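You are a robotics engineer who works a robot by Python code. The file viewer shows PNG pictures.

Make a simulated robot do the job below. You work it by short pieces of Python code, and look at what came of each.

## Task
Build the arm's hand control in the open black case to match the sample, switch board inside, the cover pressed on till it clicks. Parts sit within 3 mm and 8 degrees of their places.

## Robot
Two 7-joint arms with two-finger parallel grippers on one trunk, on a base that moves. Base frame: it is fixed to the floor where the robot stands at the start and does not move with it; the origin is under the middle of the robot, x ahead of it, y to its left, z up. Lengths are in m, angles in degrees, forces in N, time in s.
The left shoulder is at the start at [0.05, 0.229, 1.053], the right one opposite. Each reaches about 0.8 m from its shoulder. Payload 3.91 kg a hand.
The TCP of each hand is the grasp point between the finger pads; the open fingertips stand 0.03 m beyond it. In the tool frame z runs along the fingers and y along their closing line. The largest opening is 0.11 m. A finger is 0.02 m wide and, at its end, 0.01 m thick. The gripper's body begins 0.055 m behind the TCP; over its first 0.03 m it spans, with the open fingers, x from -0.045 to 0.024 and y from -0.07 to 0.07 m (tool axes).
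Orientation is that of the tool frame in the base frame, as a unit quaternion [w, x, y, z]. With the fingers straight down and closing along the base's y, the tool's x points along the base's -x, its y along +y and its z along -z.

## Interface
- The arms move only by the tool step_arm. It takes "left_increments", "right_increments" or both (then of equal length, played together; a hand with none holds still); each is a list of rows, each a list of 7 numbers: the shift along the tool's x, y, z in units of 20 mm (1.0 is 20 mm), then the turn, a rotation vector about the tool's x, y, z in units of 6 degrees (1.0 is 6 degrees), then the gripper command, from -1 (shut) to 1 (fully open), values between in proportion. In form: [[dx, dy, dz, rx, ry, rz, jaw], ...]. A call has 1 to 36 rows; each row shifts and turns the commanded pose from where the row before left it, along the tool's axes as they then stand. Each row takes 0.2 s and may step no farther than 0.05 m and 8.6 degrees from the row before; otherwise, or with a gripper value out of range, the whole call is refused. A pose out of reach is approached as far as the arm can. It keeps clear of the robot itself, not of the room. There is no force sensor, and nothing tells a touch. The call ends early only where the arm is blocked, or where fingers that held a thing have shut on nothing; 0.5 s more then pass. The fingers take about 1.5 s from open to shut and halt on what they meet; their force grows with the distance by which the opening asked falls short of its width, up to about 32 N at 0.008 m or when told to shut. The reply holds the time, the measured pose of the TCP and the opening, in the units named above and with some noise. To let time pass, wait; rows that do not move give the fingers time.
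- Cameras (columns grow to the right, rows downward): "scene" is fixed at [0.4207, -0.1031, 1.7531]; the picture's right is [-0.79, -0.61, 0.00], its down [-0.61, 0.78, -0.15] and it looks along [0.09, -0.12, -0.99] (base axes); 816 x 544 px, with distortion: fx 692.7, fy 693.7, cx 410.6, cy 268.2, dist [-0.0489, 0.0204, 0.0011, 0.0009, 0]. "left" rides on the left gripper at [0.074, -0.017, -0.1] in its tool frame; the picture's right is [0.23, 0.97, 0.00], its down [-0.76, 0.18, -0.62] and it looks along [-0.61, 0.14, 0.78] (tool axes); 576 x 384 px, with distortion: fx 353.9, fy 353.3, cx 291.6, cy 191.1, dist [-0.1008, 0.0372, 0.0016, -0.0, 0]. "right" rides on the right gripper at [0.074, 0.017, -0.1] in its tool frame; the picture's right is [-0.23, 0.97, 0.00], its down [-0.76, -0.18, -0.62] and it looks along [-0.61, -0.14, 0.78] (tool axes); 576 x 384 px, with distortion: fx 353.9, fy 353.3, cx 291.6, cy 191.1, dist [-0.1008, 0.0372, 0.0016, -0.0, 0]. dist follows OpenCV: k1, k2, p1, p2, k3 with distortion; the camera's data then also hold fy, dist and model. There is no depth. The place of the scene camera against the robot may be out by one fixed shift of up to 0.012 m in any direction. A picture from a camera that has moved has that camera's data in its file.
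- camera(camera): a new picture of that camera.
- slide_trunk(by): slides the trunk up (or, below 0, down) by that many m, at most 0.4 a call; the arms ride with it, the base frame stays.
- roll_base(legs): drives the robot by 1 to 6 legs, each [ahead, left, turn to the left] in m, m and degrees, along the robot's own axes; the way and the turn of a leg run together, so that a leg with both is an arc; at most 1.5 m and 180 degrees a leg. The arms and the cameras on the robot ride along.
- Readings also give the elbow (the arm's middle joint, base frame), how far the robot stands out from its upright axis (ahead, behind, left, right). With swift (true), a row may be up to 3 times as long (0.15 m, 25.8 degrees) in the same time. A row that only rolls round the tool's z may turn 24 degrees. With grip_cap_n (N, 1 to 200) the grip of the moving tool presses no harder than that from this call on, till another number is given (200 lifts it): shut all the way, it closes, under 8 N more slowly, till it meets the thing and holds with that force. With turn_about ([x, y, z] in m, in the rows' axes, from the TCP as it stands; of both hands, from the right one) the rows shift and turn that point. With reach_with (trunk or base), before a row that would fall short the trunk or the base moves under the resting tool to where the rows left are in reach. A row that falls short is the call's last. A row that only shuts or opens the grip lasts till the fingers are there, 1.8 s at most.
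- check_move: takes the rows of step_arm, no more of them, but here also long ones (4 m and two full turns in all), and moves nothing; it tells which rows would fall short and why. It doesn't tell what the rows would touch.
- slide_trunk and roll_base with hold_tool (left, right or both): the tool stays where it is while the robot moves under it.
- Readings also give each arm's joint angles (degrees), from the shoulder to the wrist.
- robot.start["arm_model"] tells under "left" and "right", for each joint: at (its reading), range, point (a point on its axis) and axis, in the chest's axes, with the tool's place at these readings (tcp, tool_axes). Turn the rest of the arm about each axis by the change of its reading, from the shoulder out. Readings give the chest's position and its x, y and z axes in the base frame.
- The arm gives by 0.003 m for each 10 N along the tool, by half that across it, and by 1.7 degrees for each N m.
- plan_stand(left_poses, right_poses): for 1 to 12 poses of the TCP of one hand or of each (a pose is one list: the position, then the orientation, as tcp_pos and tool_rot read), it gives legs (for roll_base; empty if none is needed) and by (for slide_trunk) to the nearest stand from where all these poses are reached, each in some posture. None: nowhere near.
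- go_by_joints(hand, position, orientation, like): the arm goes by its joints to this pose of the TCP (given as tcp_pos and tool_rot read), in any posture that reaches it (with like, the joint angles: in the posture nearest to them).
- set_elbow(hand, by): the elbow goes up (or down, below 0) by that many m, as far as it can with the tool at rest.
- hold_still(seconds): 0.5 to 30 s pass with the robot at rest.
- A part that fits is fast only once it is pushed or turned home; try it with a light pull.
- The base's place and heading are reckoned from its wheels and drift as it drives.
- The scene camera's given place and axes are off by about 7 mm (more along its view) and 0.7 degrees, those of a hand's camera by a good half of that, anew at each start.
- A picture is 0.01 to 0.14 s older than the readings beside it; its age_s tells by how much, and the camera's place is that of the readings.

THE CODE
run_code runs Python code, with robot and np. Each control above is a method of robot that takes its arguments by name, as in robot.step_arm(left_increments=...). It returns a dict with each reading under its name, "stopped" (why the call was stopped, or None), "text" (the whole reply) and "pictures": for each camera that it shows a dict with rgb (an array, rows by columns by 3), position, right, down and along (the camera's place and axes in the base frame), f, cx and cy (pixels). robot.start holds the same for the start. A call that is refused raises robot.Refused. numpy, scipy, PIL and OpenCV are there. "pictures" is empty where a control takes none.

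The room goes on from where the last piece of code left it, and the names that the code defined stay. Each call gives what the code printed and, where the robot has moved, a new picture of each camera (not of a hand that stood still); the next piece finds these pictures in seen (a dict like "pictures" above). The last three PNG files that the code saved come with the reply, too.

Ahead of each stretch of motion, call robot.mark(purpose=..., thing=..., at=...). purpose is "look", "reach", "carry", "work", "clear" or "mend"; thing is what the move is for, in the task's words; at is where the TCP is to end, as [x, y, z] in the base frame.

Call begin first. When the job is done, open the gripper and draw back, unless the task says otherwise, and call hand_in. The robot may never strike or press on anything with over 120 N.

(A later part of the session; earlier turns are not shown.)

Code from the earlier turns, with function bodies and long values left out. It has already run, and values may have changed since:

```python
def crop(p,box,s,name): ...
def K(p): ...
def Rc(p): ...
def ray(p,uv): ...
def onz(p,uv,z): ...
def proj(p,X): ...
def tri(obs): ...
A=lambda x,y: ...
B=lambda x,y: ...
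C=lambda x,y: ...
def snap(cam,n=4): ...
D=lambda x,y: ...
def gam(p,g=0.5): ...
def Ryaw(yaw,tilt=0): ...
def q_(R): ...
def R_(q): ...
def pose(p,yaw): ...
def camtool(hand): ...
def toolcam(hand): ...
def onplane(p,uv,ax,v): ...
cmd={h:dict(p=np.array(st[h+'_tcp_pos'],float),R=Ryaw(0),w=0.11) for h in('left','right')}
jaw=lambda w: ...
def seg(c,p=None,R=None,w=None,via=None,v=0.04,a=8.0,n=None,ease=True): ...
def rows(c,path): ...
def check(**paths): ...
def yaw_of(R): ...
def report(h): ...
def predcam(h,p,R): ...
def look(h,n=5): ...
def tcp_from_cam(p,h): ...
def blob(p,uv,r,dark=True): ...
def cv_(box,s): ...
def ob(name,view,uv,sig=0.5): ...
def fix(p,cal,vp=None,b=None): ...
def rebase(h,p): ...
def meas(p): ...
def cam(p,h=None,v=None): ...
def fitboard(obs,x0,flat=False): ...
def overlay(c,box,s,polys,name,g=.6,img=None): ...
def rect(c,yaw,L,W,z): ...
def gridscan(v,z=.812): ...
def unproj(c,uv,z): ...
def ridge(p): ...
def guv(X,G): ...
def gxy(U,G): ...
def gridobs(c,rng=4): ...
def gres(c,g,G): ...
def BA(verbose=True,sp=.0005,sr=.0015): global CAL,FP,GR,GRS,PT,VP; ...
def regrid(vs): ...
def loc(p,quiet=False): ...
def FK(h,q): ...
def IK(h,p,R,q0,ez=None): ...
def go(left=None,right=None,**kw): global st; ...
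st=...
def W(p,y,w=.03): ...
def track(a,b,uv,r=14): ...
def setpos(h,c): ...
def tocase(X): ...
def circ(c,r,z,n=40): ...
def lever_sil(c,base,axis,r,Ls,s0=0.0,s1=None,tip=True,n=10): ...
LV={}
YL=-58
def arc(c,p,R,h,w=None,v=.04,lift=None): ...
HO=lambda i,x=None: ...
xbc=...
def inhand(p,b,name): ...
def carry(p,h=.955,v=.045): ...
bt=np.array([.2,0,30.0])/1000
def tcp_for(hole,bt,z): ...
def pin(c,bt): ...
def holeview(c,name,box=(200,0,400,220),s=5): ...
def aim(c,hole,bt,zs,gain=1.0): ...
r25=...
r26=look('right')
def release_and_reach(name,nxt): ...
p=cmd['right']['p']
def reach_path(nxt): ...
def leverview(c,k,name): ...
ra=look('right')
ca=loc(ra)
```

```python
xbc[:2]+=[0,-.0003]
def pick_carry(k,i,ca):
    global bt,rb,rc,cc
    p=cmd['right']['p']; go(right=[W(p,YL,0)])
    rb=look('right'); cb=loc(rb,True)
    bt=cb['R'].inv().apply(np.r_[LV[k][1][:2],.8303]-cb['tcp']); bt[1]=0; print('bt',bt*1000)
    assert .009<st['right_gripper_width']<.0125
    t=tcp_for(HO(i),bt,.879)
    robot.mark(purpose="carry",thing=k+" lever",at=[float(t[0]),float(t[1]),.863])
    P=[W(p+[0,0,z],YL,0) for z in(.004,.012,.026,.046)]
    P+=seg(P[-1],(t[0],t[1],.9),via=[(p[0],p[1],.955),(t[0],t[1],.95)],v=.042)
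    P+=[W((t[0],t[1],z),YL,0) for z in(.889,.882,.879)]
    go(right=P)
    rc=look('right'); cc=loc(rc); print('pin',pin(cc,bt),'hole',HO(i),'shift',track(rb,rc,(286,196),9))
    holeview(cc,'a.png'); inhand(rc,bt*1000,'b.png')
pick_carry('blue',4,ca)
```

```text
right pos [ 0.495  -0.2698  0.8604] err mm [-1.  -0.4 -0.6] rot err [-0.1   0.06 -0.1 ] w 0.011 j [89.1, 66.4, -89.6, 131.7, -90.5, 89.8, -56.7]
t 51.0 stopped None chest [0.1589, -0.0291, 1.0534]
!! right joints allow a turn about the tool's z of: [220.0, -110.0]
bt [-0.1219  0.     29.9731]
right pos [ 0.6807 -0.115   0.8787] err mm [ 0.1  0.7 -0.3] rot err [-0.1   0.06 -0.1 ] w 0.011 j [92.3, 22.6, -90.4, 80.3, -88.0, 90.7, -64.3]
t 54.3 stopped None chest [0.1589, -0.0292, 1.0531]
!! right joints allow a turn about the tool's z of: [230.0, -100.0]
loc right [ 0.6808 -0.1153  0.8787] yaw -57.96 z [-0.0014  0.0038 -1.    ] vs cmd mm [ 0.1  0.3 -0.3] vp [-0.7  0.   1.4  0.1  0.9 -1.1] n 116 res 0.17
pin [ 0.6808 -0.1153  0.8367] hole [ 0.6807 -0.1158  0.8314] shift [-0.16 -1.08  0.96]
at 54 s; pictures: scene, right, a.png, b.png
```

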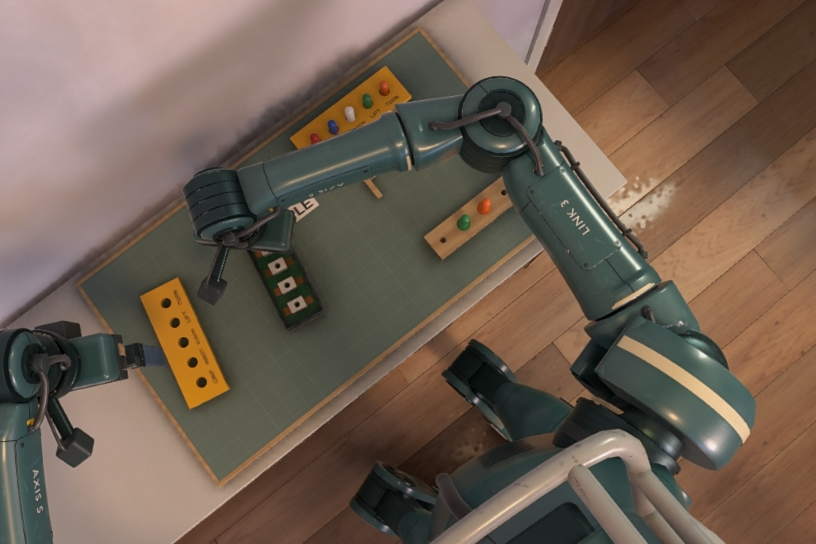

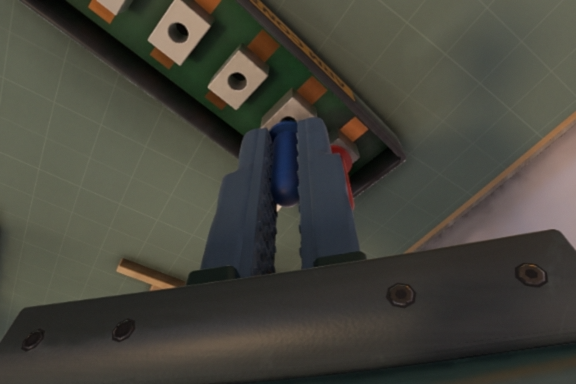

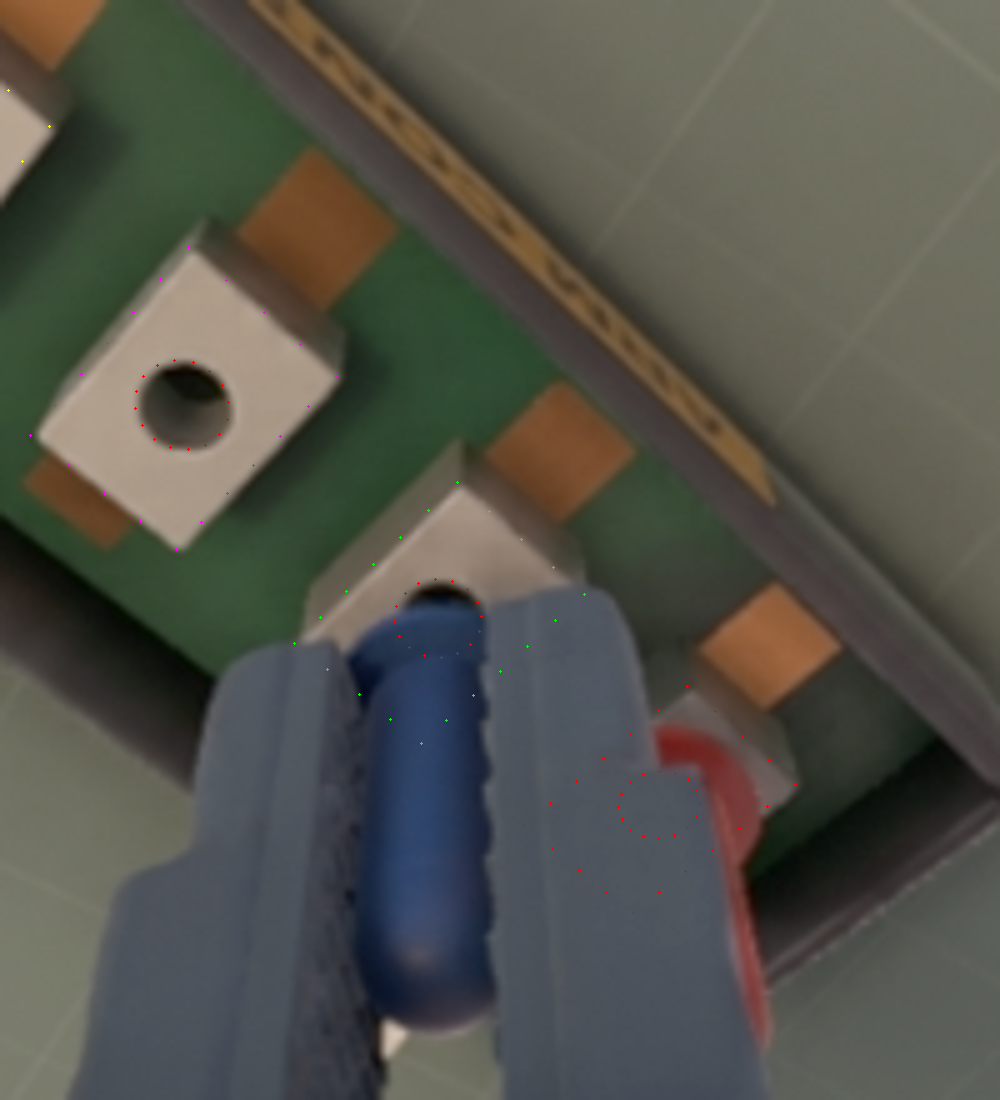

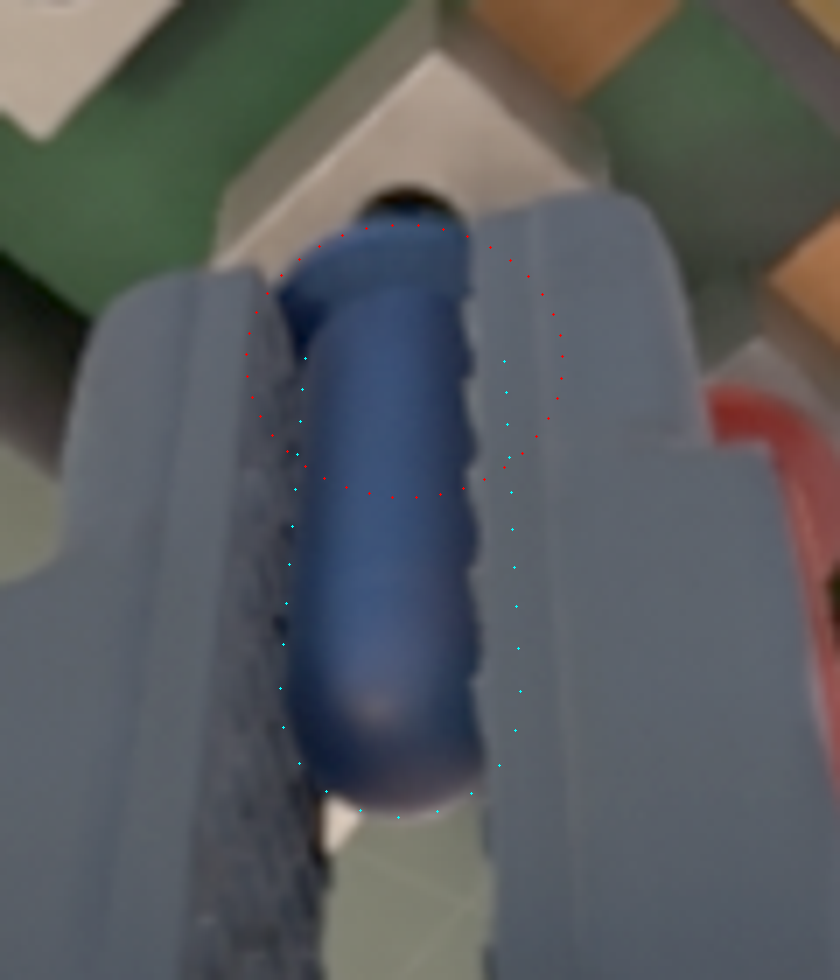

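```python
xbc[:2]+=[.0002,.0001]
def insert(k,i,gain=.6):
    global rd,cd
    go(right=aim(cc,HO(i),bt,(.876,.873,.870,.867),gain))
    rd=look('right'); cd=loc(rd); print('pin',pin(cd,bt),'shift',track(rc,rd,(286,196),9))
    if cd['tcp'][2]<.8682:
        p=cmd['right']['p']; robot.mark(purpose="work",thing=k+" lever",at=[float(p[0]),float(p[1]),.863])
        go(right=[W((p[0],p[1],z),YL,0) for z in(.863,.859,.856)])
        rd=look('right'); cd=loc(rd); print('pin',pin(cd,bt),'shift',track(rc,rd,(286,196),9))
    holeview(cd,'a.png')
insert('blue',4)
```

```text
trim mm [ 0.07 -0.24]
right pos [ 0.6794 -0.1159  0.866 ] err mm [-1.3  0.  -1. ] rot err [-0.1   0.06 -0.1 ] w 0.011 j [91.1, 22.6, -91.0, 80.3, -88.8, 89.5, -64.3]
t 55.5 stopped None chest [0.1589, -0.0292, 1.0531]
!! right joints allow a turn about the tool's z of: [230.0, -100.0]
loc right [ 0.6808 -0.1152  0.8666] yaw -57.97 z [-0.0022  0.0044 -1.    ] vs cmd mm [ 0.1  0.7 -0.4] vp [-1.2  0.8 -0.4 -0.5  1.4  0.2] n 103 res 0.18
pin [ 0.6808 -0.1152  0.8246] shift [-0.15  0.07  0.93]
right pos [ 0.681  -0.1157  0.8633] err mm [0.3 0.2 7.3] rot err [-0.16 -0.04 -0.1 ] w 0.011 j [90.7, 22.8, -91.1, 80.4, -89.2, 89.1, -64.3]
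t 56.3 stopped None chest [0.1578, -0.0297, 1.0531]
!! right joints allow a turn about the tool's z of: [230.0, -100.0]
loc right [ 0.6805 -0.1159  0.8631] yaw -57.98 z [ 0.0011  0.0043 -1.    ] vs cmd mm [-0.2 -0.   7.1] vp [-2.4 -0.1  0.3  0.4  2.  -1.1] n 96 res 0.19
pin [ 0.6807 -0.1159  0.8211] shift [ 0.29 -0.13  0.78]
at 56 s; pictures: scene, right, a.png
```

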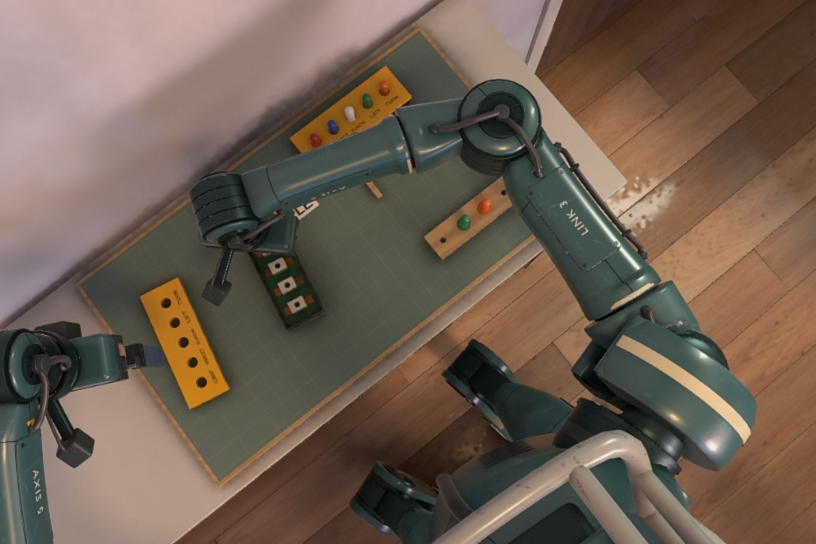

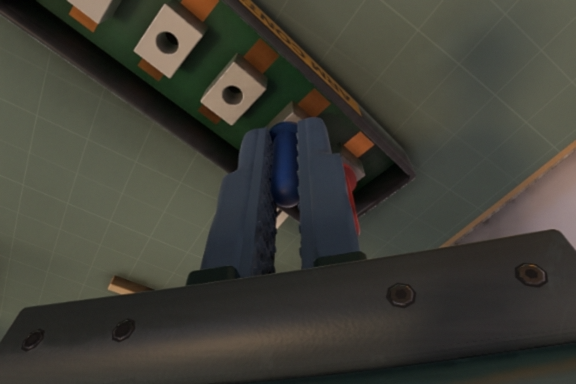

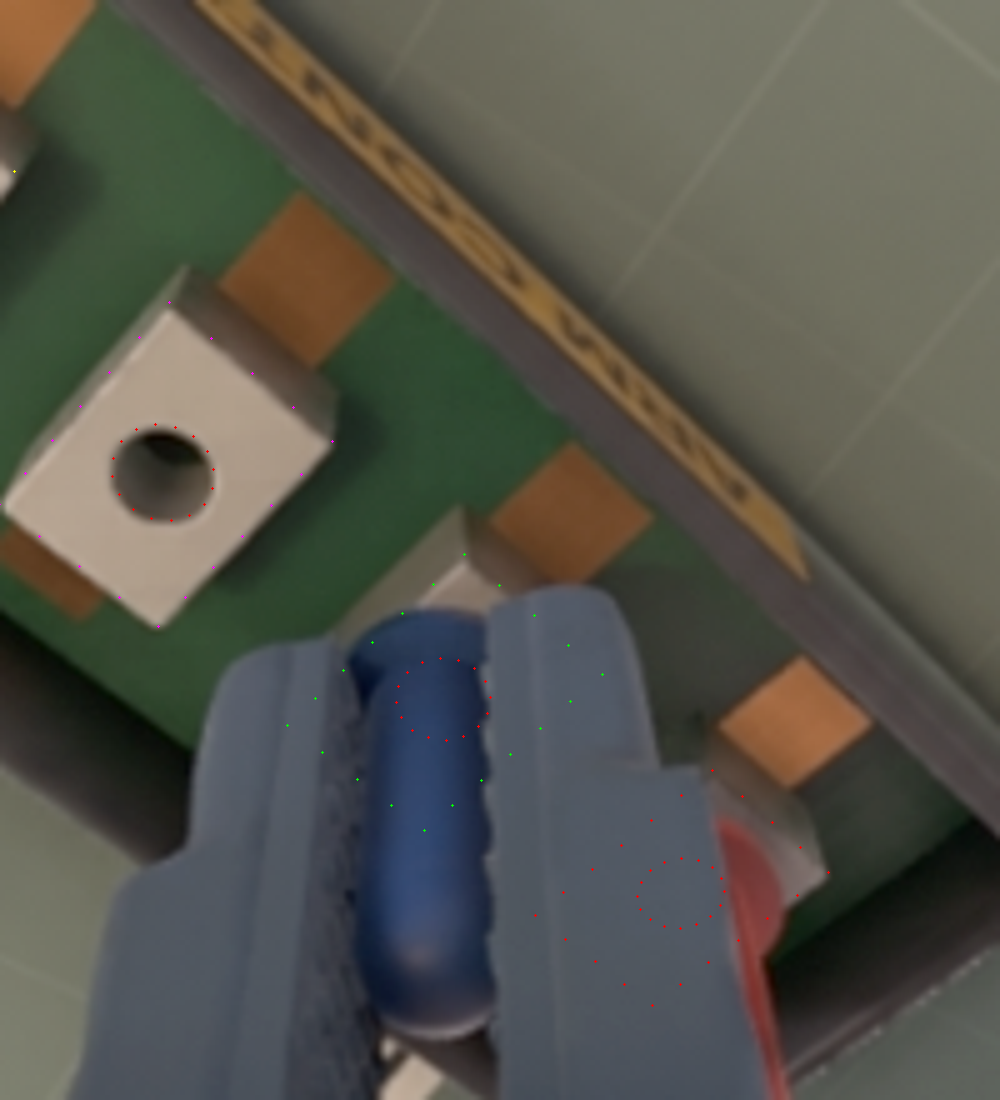

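```python
def release(k):
    p=cmd['right']['p']
    robot.mark(purpose="clear",thing=k+" lever",at=[float(p[0]),float(p[1]),.91])
    go(right=[W((p[0],p[1],.8635),YL,0),W((p[0],p[1],.8635),YL,.025)])
def reach(k):
    global ra,ca
    P=reach_path(k); robot.mark(purpose="reach",thing=k+" lever",at=[*map(float,P[-1]['p'])])
    go(right=P); ra=look('right'); ca=loc(ra); leverview(ca,k,'a.png')
release('blue')
P=reach_path('white'); g=P[-1]['p']
route=P+[W((g[0],g[1],.91),YL),W((g[0]+.03,g[1]+.04,.935),YL),W((*HO(3)[:2],.925),YL),W((*HO(3)[:2],.855),YL),W((*HO(3)[:2],.92),YL),W((*HO(1)[:2],.855),YL)]
t=robot.check_move(right_increments=rows(cmd['right'],route))['text']; print(t)
if 'every row' in t: reach('white')
```

```text
right pos [ 0.6816 -0.1145  0.8631] err mm [ 0.9  1.4 -0.4] rot err [-0.1   0.06 -0.1 ] w 0.0252 j [90.9, 22.8, -91.0, 80.6, -89.1, 89.3, -64.2]
t 57.1 stopped None chest [0.1594, -0.0293, 1.0534]
!! right joints allow a turn about the tool's z of: [230.0, -100.0]
every row is in reach
right pos [ 0.4592 -0.4087  0.8617] err mm [-1.6  0.3  0.7] rot err [-0.1   0.06 -0.1 ] w 0.0252 j [88.2, 94.6, -88.6, 130.5, -90.1, 89.4, -86.0]
t 61.2 stopped None chest [0.1593, -0.0294, 1.0539]
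!! right joints allow a turn about the tool's z of: [250.0, -80.0]
loc right [ 0.4608 -0.4087  0.8615] yaw -57.96 z [ 0.0012  0.0031 -1.    ] vs cmd mm [0.1 0.3 0.5] vp [ 0.4  0.8 -0.5 -0.8  0.6  0.3] n 51 res 0.26
white in tool [-0.72 -0.44 31.16]
at 61 s; pictures: scene, right, a.png
```

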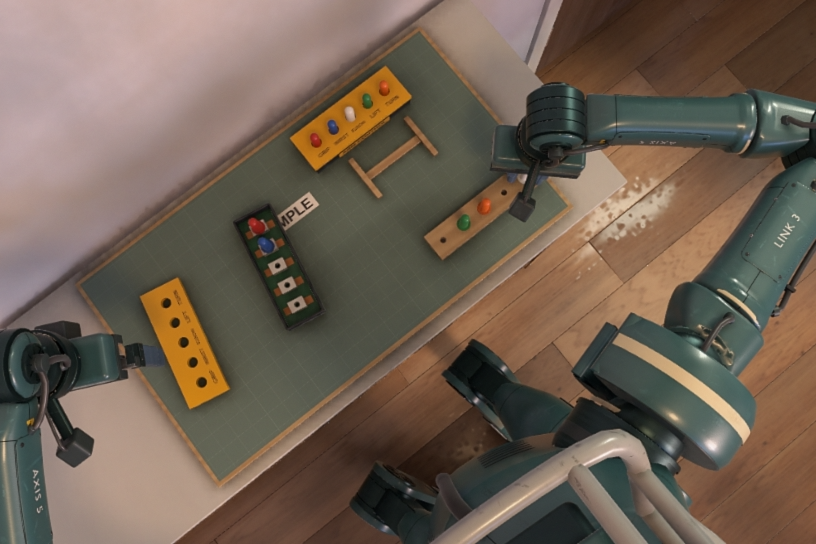

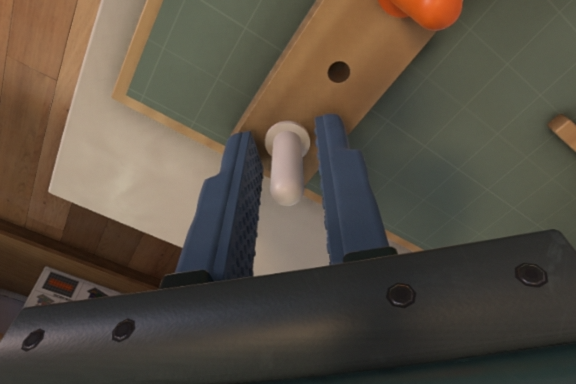

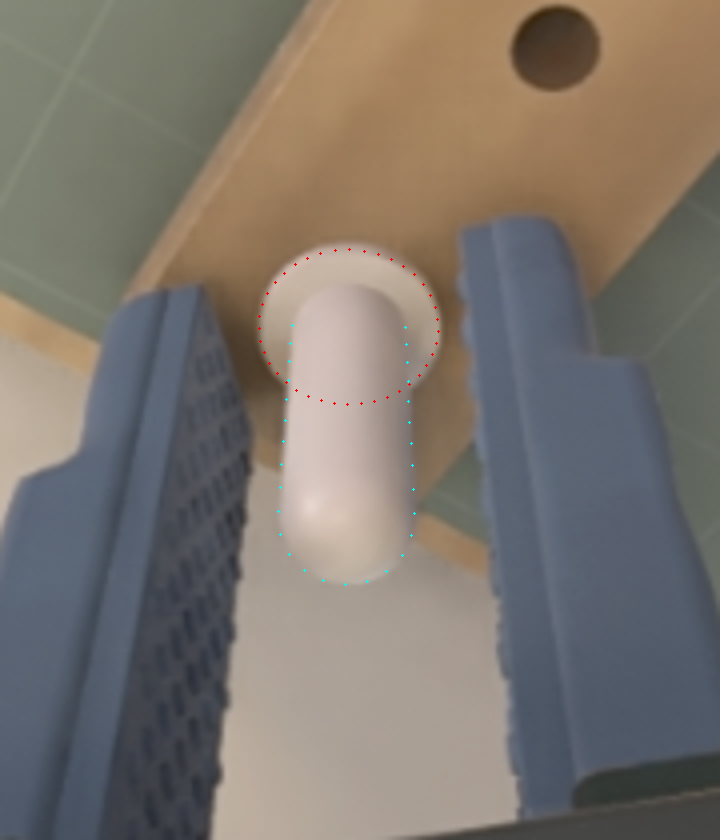

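```python
LV['white'][1][:2]+=[-.0001,.0002]
pick_carry('white',3,ca)
```

```text
right pos [ 0.4592 -0.4087  0.8616] err mm [-1.6  0.3  0.6] rot err [-0.16 -0.04 -0.1 ] w 0.011 j [88.2, 94.6, -88.6, 130.5, -90.1, 89.4, -86.0]
t 62.0 stopped None chest [0.1593, -0.0294, 1.0539]
!! right joints allow a turn about the tool's z of: [250.0, -80.0]
bt [-0.4759  0.     30.9196]
right pos [ 0.6531 -0.1027  0.8801] err mm [-0.2  0.2  1.1] rot err [-0.16 -0.04 -0.1 ] w 0.011 j [92.6, 23.5, -90.6, 87.1, -87.7, 90.4, -58.3]
t 66.0 stopped None chest [0.1593, -0.0293, 1.0534]
!! right joints allow a turn about the tool's z of: [230.0, -110.0]
loc right [ 0.6534 -0.1027  0.8794] yaw -57.97 z [ 0.0006  0.0036 -1.    ] vs cmd mm [0.1 0.1 0.4] vp [-0.6  0.1  0.1  1.8  2.5 -1.7] n 108 res 0.17
pin [ 0.6537 -0.103   0.8365] hole [ 0.6536 -0.1033  0.8314] shift [ 1.21 -1.8   0.96]
at 66 s; pictures: scene, right, a.png, b.png
```

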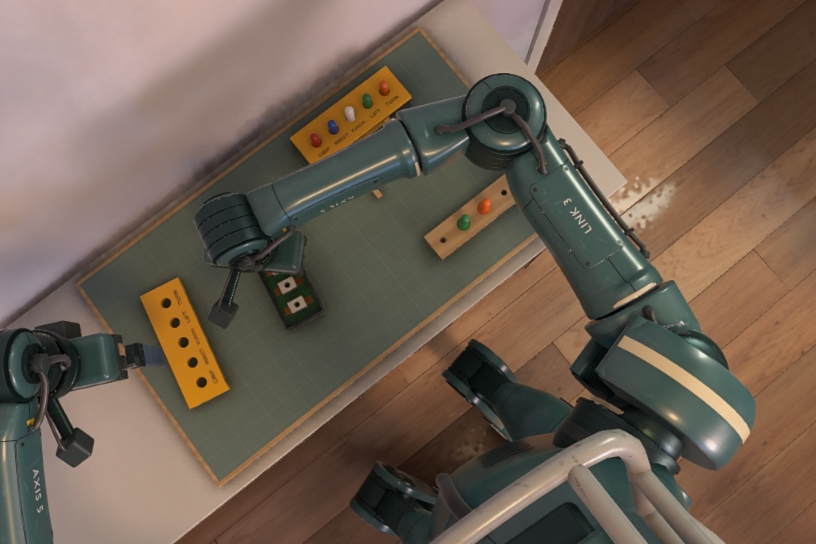

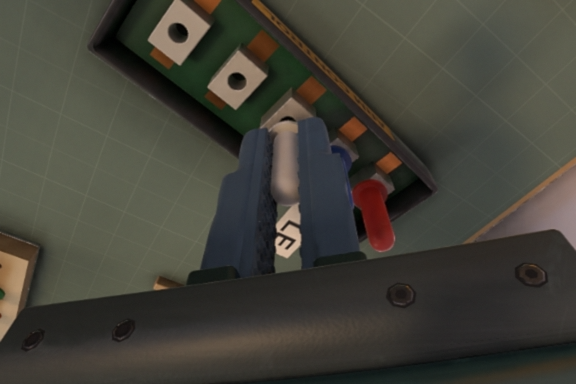

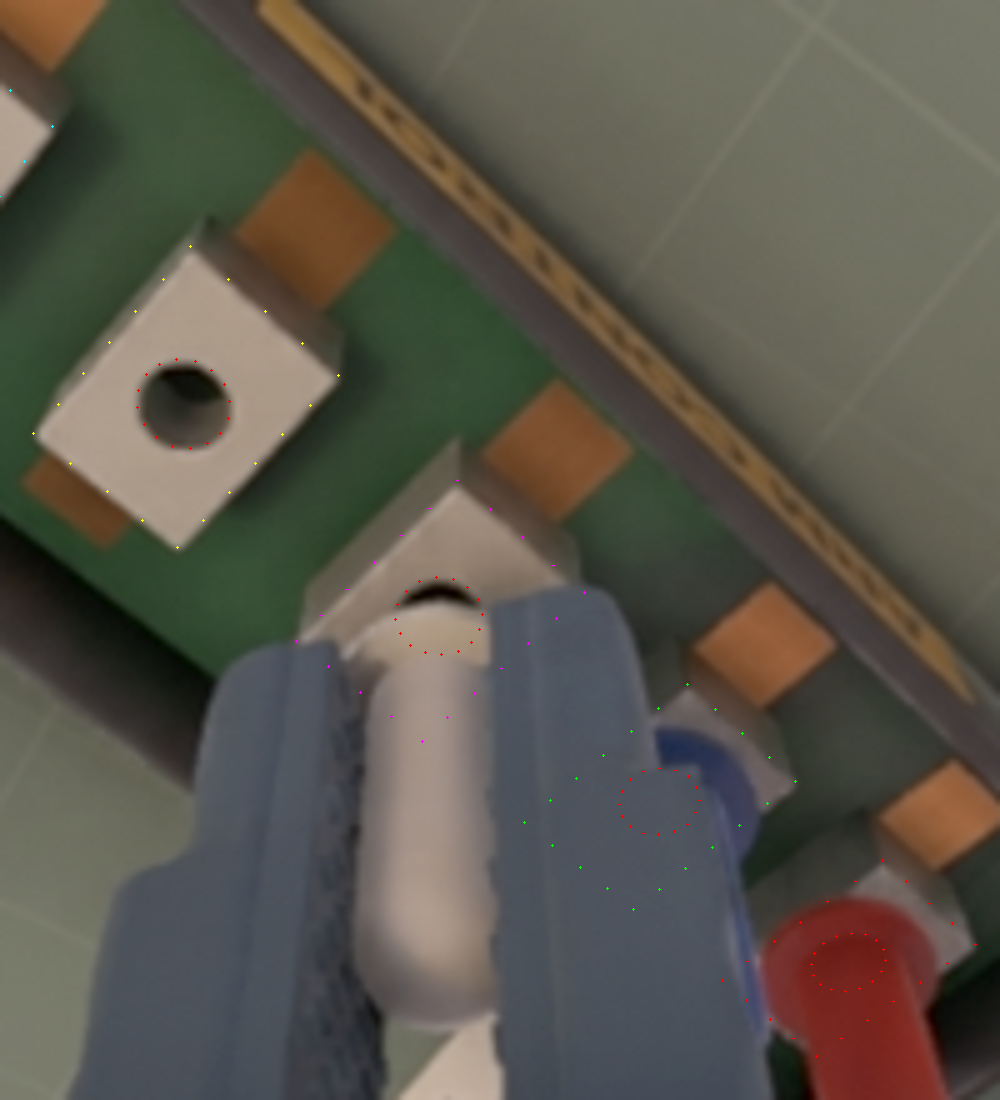

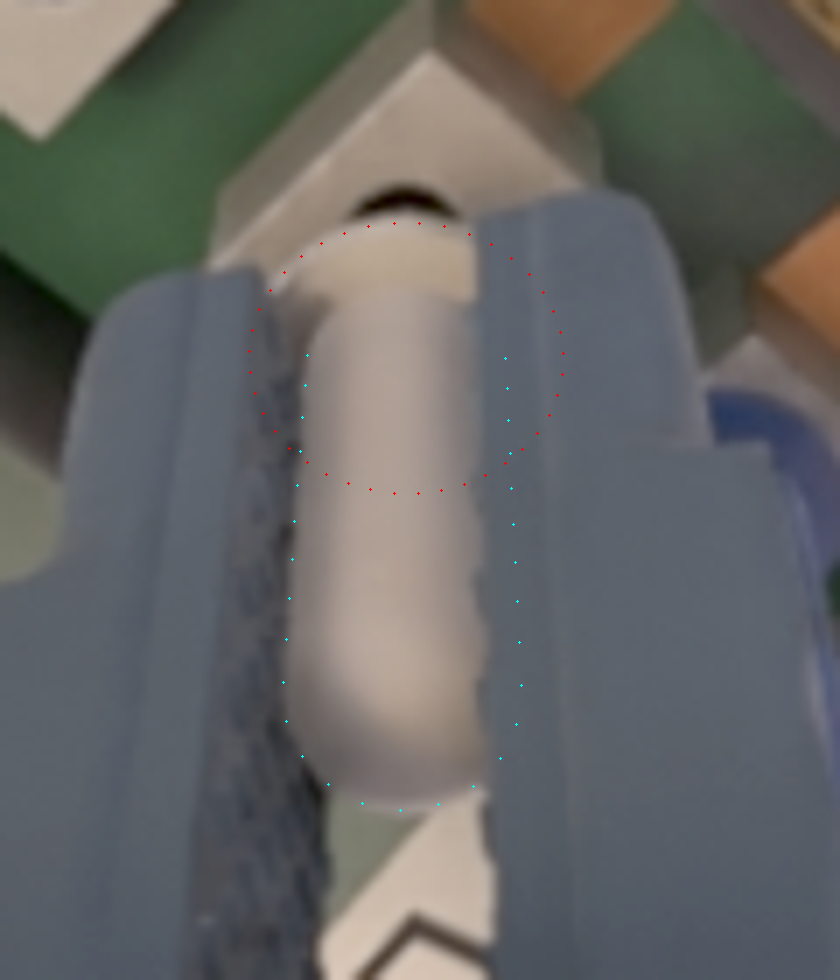

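```python
insert('white',3,1.0)
holeview(cd,'b.png')
if pin(cd,bt)[2]<.8222:
    release('white'); reach('green')
```

```text
trim mm [-0.14 -0.3 ]
right pos [ 0.6525 -0.1031  0.8666] err mm [-0.7  0.1 -0.4] rot err [-0.1   0.06 -0.1 ] w 0.011 j [91.4, 23.6, -91.3, 87.3, -88.7, 89.3, -58.4]
t 67.0 stopped None chest [0.1594, -0.0294, 1.0533]
!! right joints allow a turn about the tool's z of: [230.0, -110.0]
loc right [ 0.6533 -0.1038  0.8664] yaw -57.97 z [-0.0003  0.0038 -1.    ] vs cmd mm [ 0.1 -0.6 -0.6] vp [-0.7  1.1  0.   0.1 -0.1  0.3] n 95 res 0.2
pin [ 0.6535 -0.104   0.8235] shift [-0.3  -0.6   0.94]
right pos [ 0.6522 -0.1027  0.8639] err mm [-1.   0.5  7.9] rot err [-0.37 -0.19 -0.  ] w 0.011 j [91.1, 23.6, -91.4, 87.2, -89.1, 88.9, -58.4]
t 67.9 stopped None chest [0.158, -0.0298, 1.0518]
!! right joints allow a turn about the tool's z of: [230.0, -110.0]
loc right [ 0.6531 -0.1037  0.8641] yaw -57.99 z [ 0.0044  0.0037 -1.    ] vs cmd mm [-0.1 -0.5  8.1] vp [-0.8  0.   0.5  1.5 -1.1  0.1] n 94 res 0.17
pin [ 0.6536 -0.1039  0.8212] shift [-0.04 -0.45  0.93]
right pos [ 0.6523 -0.1028  0.8618] err mm [-0.9  0.4 -1.7] rot err [ 0.3  -0.17 -0.1 ] w 0.0249 j [91.2, 23.3, -91.5, 86.9, -88.8, 89.3, -58.3]
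t 68.6 stopped None chest [0.1594, -0.0305, 1.0509]
!! right joints allow a turn about the tool's z of: [230.0, -110.0]
right pos [ 0.4862 -0.3051  0.8587] err mm [-1.1 -0.7 -2.3] rot err [ 0.06  0.1  -0.1 ] w 0.0249 j [89.1, 74.0, -89.4, 132.9, -90.5, 89.9, -63.0]
t 72.2 stopped None chest [0.1595, -0.0306, 1.0506]
!! right joints allow a turn about the tool's z of: [230.0, -110.0]
loc right [ 0.4874 -0.3044  0.8598] yaw -57.95 z [-0.0004  0.0012 -1.    ] vs cmd mm [ 0.1 -0.  -1.2] vp [ 0.5  1.1 -0.4 -0.4 -0.6  1. ] n 68 res 0.26
green in tool [-0.36 -0.23 29.46]
at 72 s; pictures: scene, right, b.png, a.png
```

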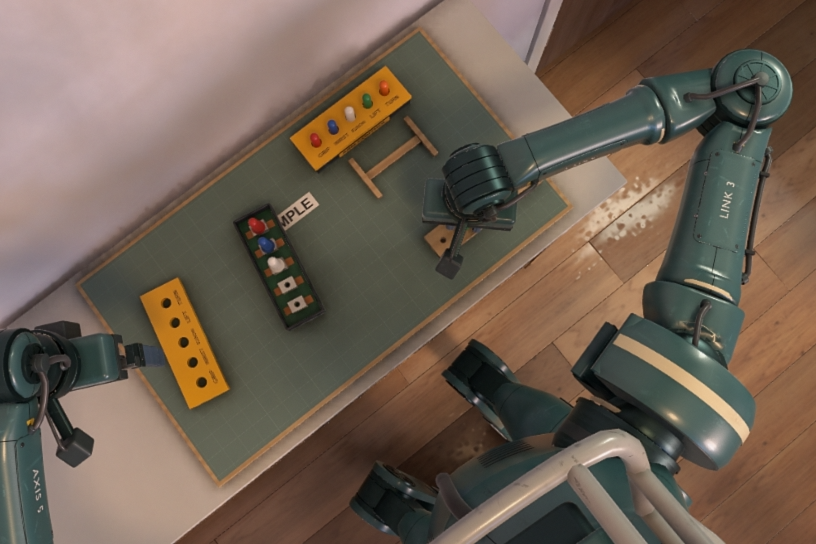

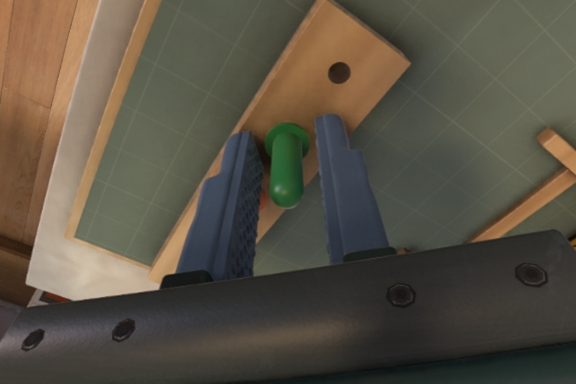

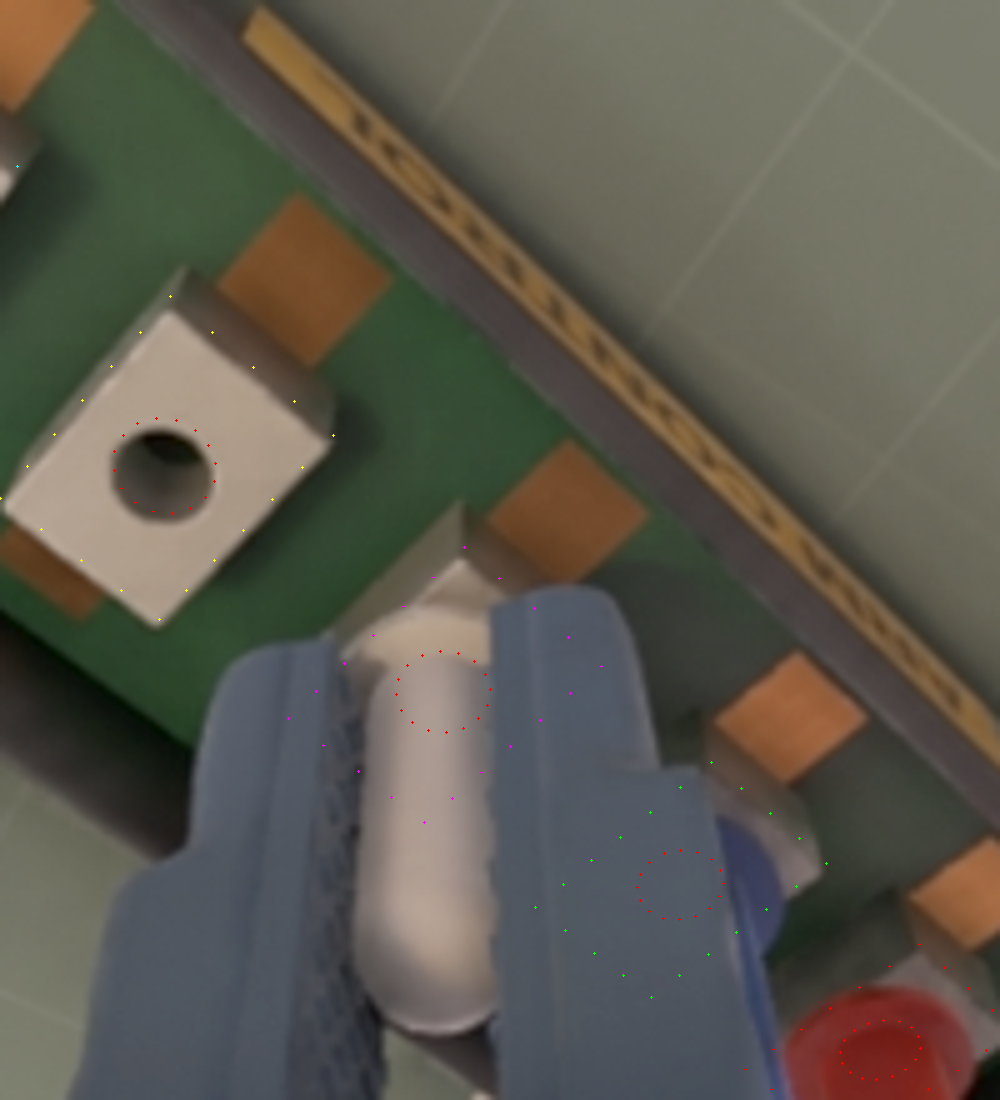

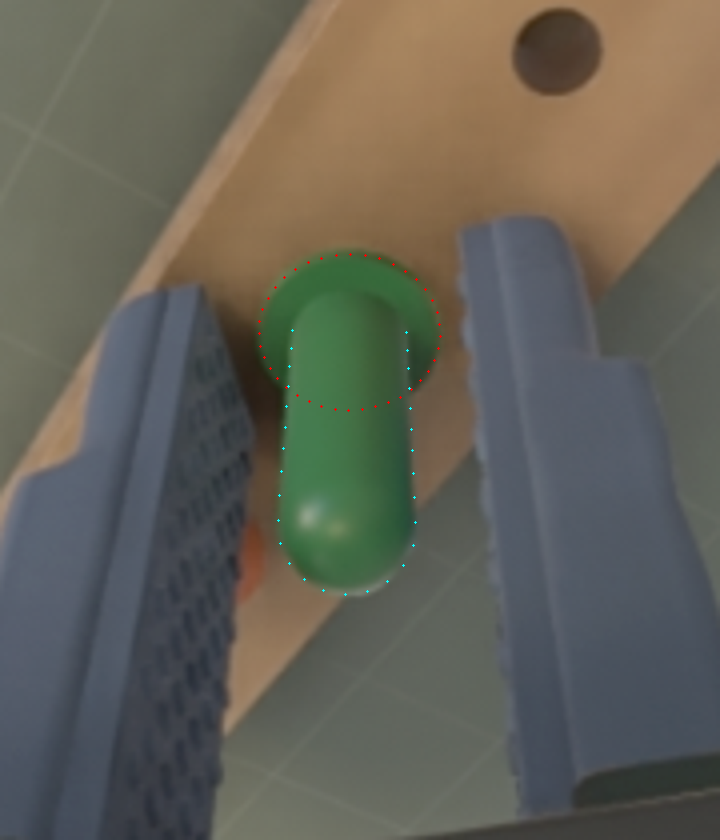

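```python
xbc[:2]+=[.0003,-.0006]
pick_carry('green',2,ca)
```

```text
right pos [ 0.4863 -0.3037  0.8603] err mm [-1.   0.7 -0.7] rot err [ 0.06  0.1  -0.1 ] w 0.0111 j [89.2, 74.0, -89.3, 132.9, -90.3, 90.1, -63.0]
t 73.0 stopped None chest [0.1594, -0.0306, 1.0506]
!! right joints allow a turn about the tool's z of: [230.0, -110.0]
bt [-0.2915  0.     30.5103]
right pos [ 0.6263 -0.0907  0.8788] err mm [-0.1  0.6 -0.2] rot err [-0.1   0.06 -0.1 ] w 0.0111 j [92.5, 23.9, -90.3, 93.3, -87.8, 90.6, -52.6]
t 76.3 stopped None chest [0.1594, -0.0306, 1.0513]
!! right joints allow a turn about the tool's z of: [220.0, -120.0]
loc right [ 0.6258 -0.0918  0.8788] yaw -57.94 z [ 0.0004  0.0012 -1.    ] vs cmd mm [-0.6 -0.5 -0.2] vp [-0.9  0.2 -0.   0.5  3.2  1.9] n 113 res 0.2
pin [ 0.626  -0.092   0.8363] hole [ 0.6266 -0.0915  0.8314] shift [ 0.4  -1.09  0.95]
at 76 s; pictures: scene, right, a.png, b.png
```

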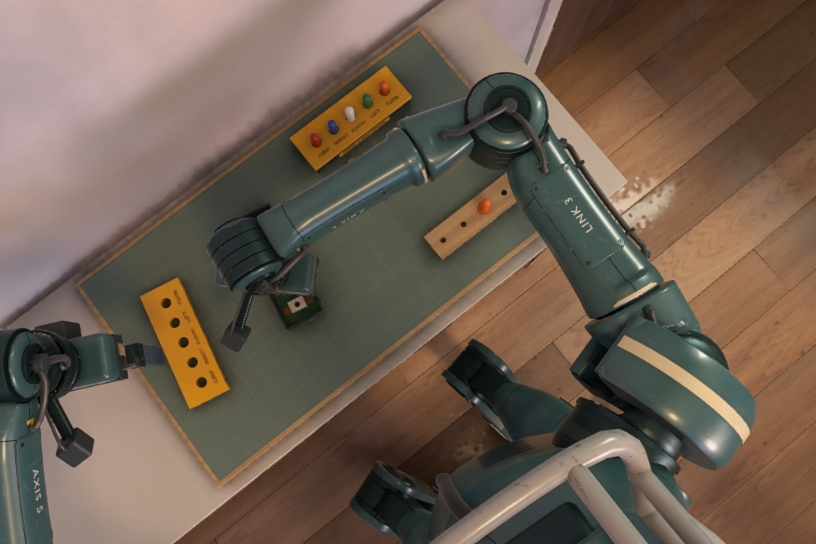

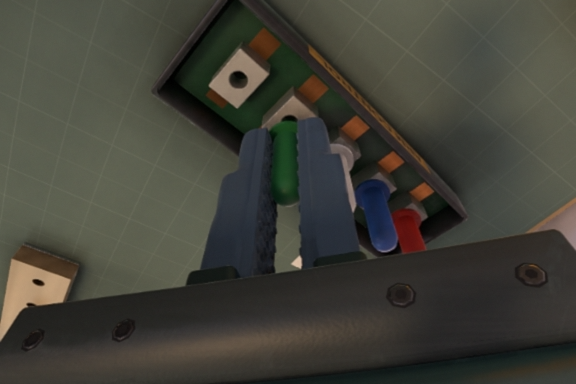

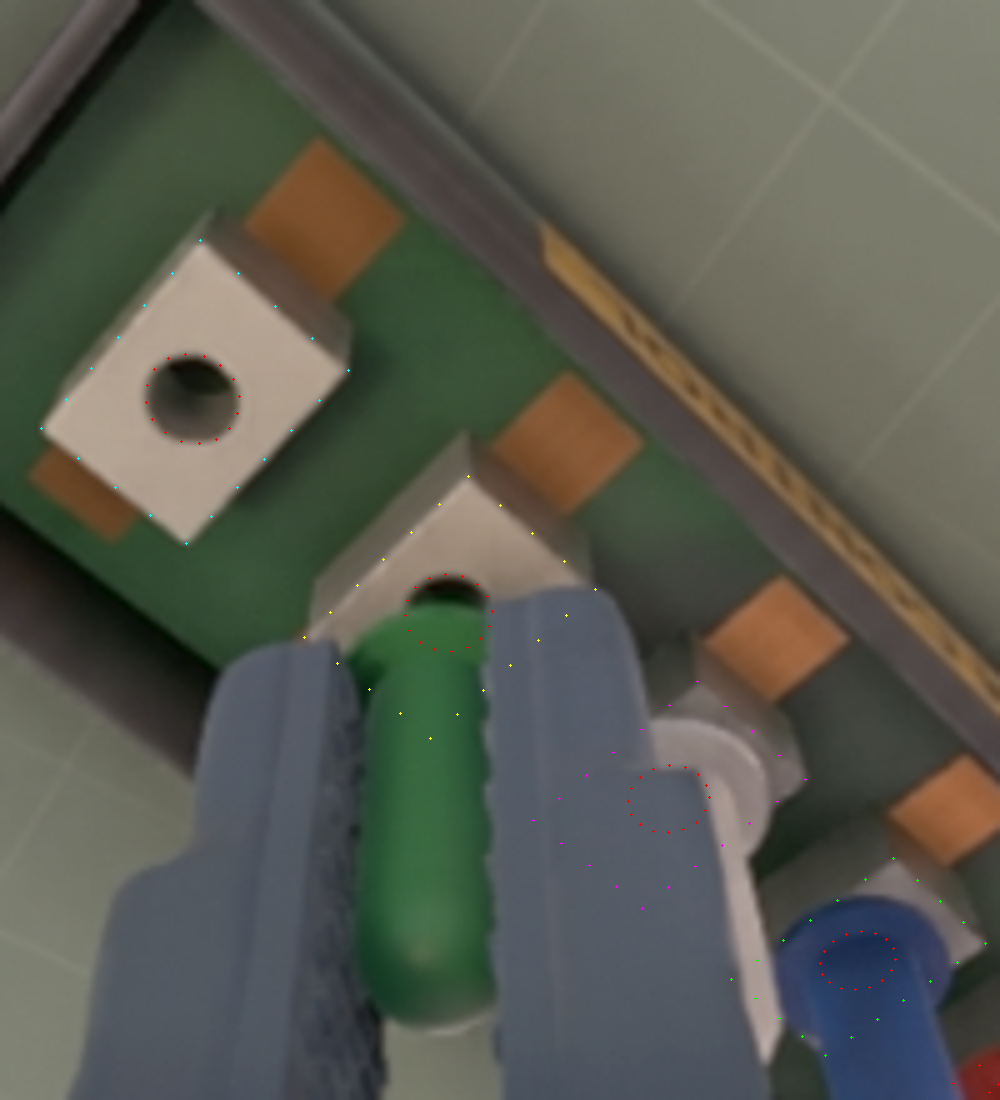

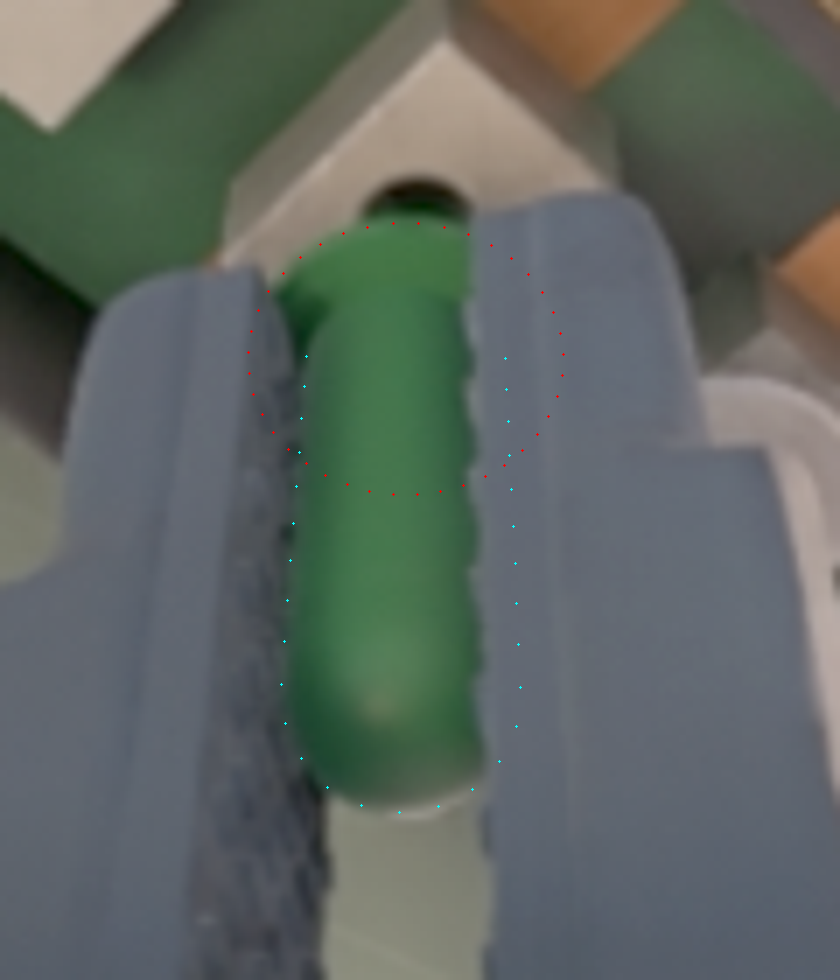

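```python
cg=cc
insert('green',2,.8)
holeview(cd,'b.png')
if pin(cd,bt)[2]<.8222:
    release('green'); reach('orange')
```

```text
trim mm [0.46 0.37]
right pos [ 0.6261 -0.0906  0.8661] err mm [-0.8  0.3 -0.9] rot err [ 0.06  0.1  -0.1 ] w 0.0111 j [91.8, 23.7, -91.7, 93.0, -88.4, 89.0, -52.7]
t 77.5 stopped None chest [0.1593, -0.0309, 1.0533]
!! right joints allow a turn about the tool's z of: [220.0, -120.0]
loc right [ 0.6266 -0.091   0.8667] yaw -57.96 z [-0.0006  0.0012 -1.    ] vs cmd mm [-0.2 -0.1 -0.3] vp [-0.2 -0.4 -0.6  0.6  1.9 -0.3] n 100 res 0.22
pin [ 0.6267 -0.0912  0.8242] shift [-0.07 -0.13  0.96]
right pos [ 0.6271 -0.0907  0.8638] err mm [0.2 0.2 7.8] rot err [-0.17 -0.3  -0.  ] w 0.0111 j [91.4, 23.7, -91.8, 92.9, -88.9, 88.6, -52.7]
t 78.4 stopped None chest [0.158, -0.03, 1.0532]
!! right joints allow a turn about the tool's z of: [220.0, -120.0]
loc right [ 0.6265 -0.0909  0.8636] yaw -57.98 z [ 0.0028  0.0022 -1.    ] vs cmd mm [-0.4 -0.   7.6] vp [-1.   0.2  0.4  1.2  1.5  0.2] n 96 res 0.21
pin [ 0.6267 -0.091   0.8211] shift [ 0.37 -0.35  0.89]
right pos [ 0.626  -0.0909  0.8634] err mm [-0.9 -0.  -0.1] rot err [-0.16 -0.04 -0.1 ] w 0.0249 j [91.4, 23.7, -91.8, 93.2, -88.9, 88.6, -52.5]
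t 79.1 stopped None chest [0.1593, -0.03, 1.052]
!! right joints allow a turn about the tool's z of: [220.0, -120.0]
right pos [ 0.4787 -0.3383  0.8597] err mm [ 0.1  0.9 -1.3] rot err [ 0.   0.  -0.1] w 0.0249 j [88.7, 81.3, -89.0, 133.0, -90.4, 90.0, -70.3]
t 82.9 stopped None chest [0.1593, -0.0301, 1.052]
!! right joints allow a turn about the tool's z of: [240.0, -100.0]
loc right [ 0.4788 -0.3392  0.8608] yaw -57.95 z [-0.      0.0006 -1.    ] vs cmd mm [ 0.2  0.  -0.2] vp [-0.1  0.1  0.3  0.4  0.7  1.3] n 59 res 0.29
orange in tool [-0.33 -0.34 30.5 ]
at 83 s; pictures: scene, right, b.png, a.png
```

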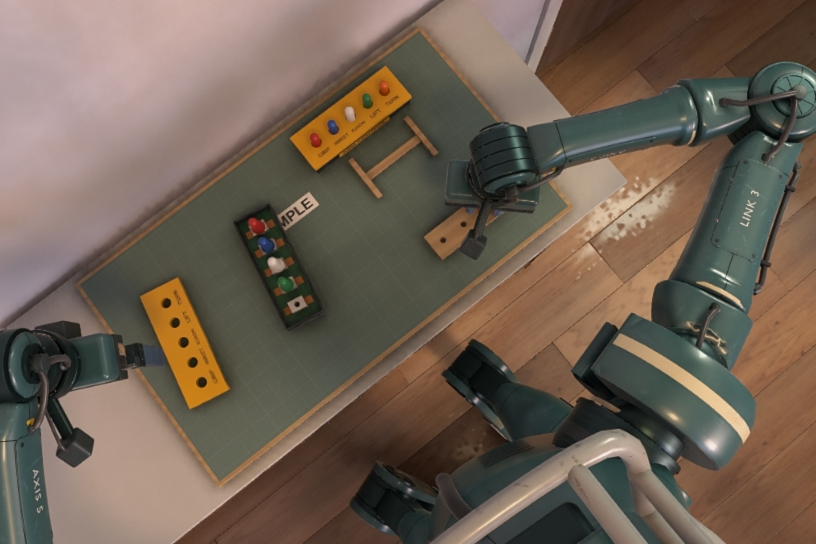

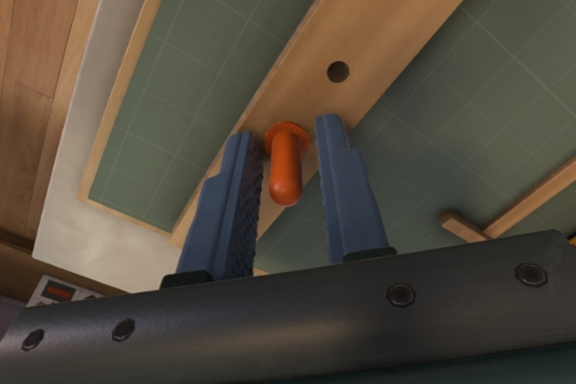

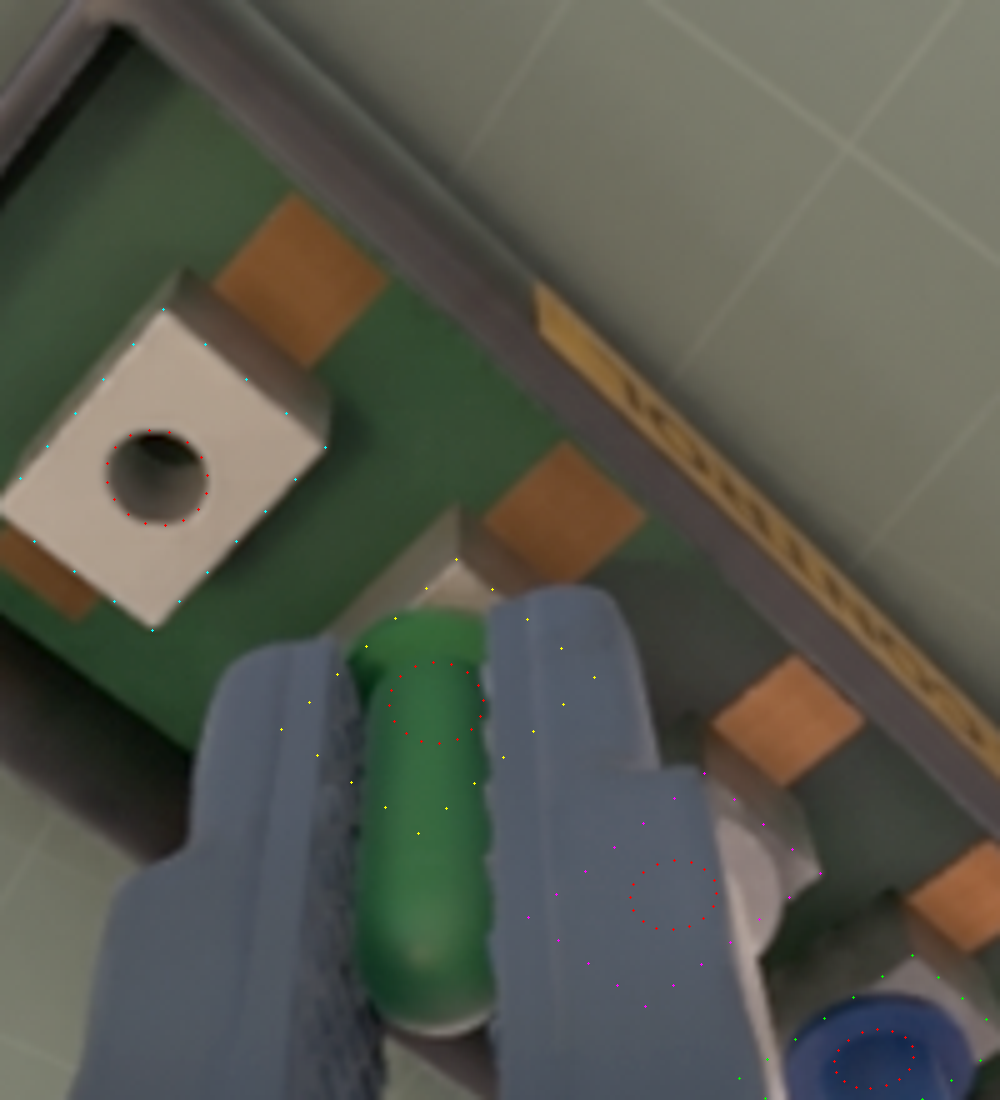

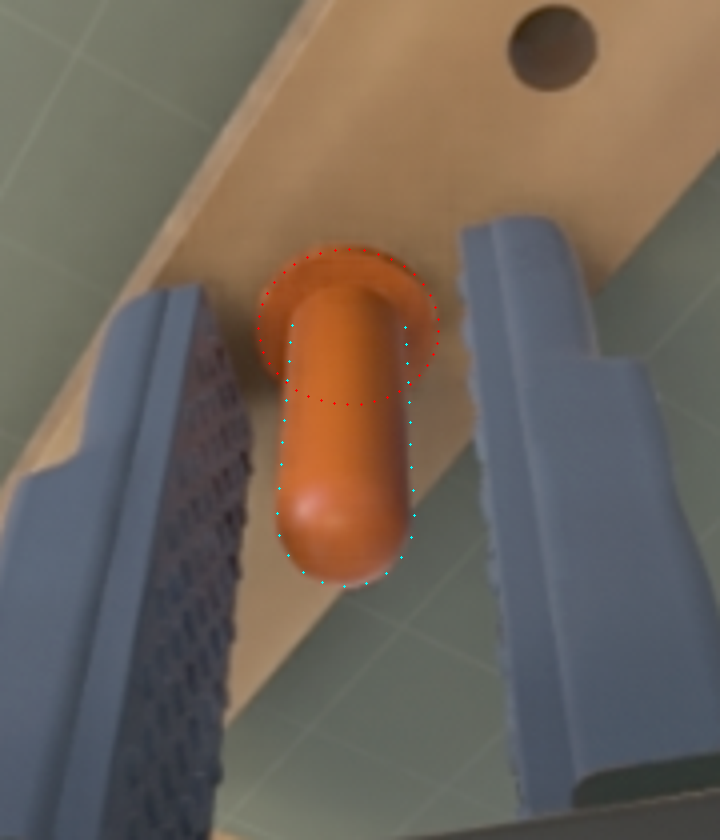

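```python
pick_carry('orange',1,ca)
```

```text
right pos [ 0.4788 -0.3383  0.8596] err mm [ 0.2  0.9 -1.4] rot err [ 0.  0. -0.] w 0.0113 j [88.6, 81.3, -89.0, 133.0, -90.4, 89.9, -70.3]
t 83.7 stopped None chest [0.1593, -0.0301, 1.052]
!! right joints allow a turn about the tool's z of: [240.0, -100.0]
bt [-0.2527  0.     30.3477]
right pos [ 0.5984 -0.0791  0.8802] err mm [-0.7 -0.2  1.2] rot err [ 0.  0. -0.] w 0.0113 j [93.3, 23.5, -91.0, 98.4, -87.0, 89.9, -47.1]
t 87.3 stopped None chest [0.1593, -0.03, 1.052]
!! right joints allow a turn about the tool's z of: [220.0, -120.0]
loc right [ 0.5991 -0.0792  0.8797] yaw -58.0 z [-0.0012  0.0013 -1.    ] vs cmd mm [ 0.  -0.3  0.7] vp [ 0.2 -0.4 -1.3  0.2  0.2  0. ] n 120 res 0.21
pin [ 0.5992 -0.0794  0.8373] hole [ 0.5992 -0.0791  0.8314] shift [ 0.68 -1.36  0.95]
at 87 s; pictures: scene, right, a.png, b.png
```

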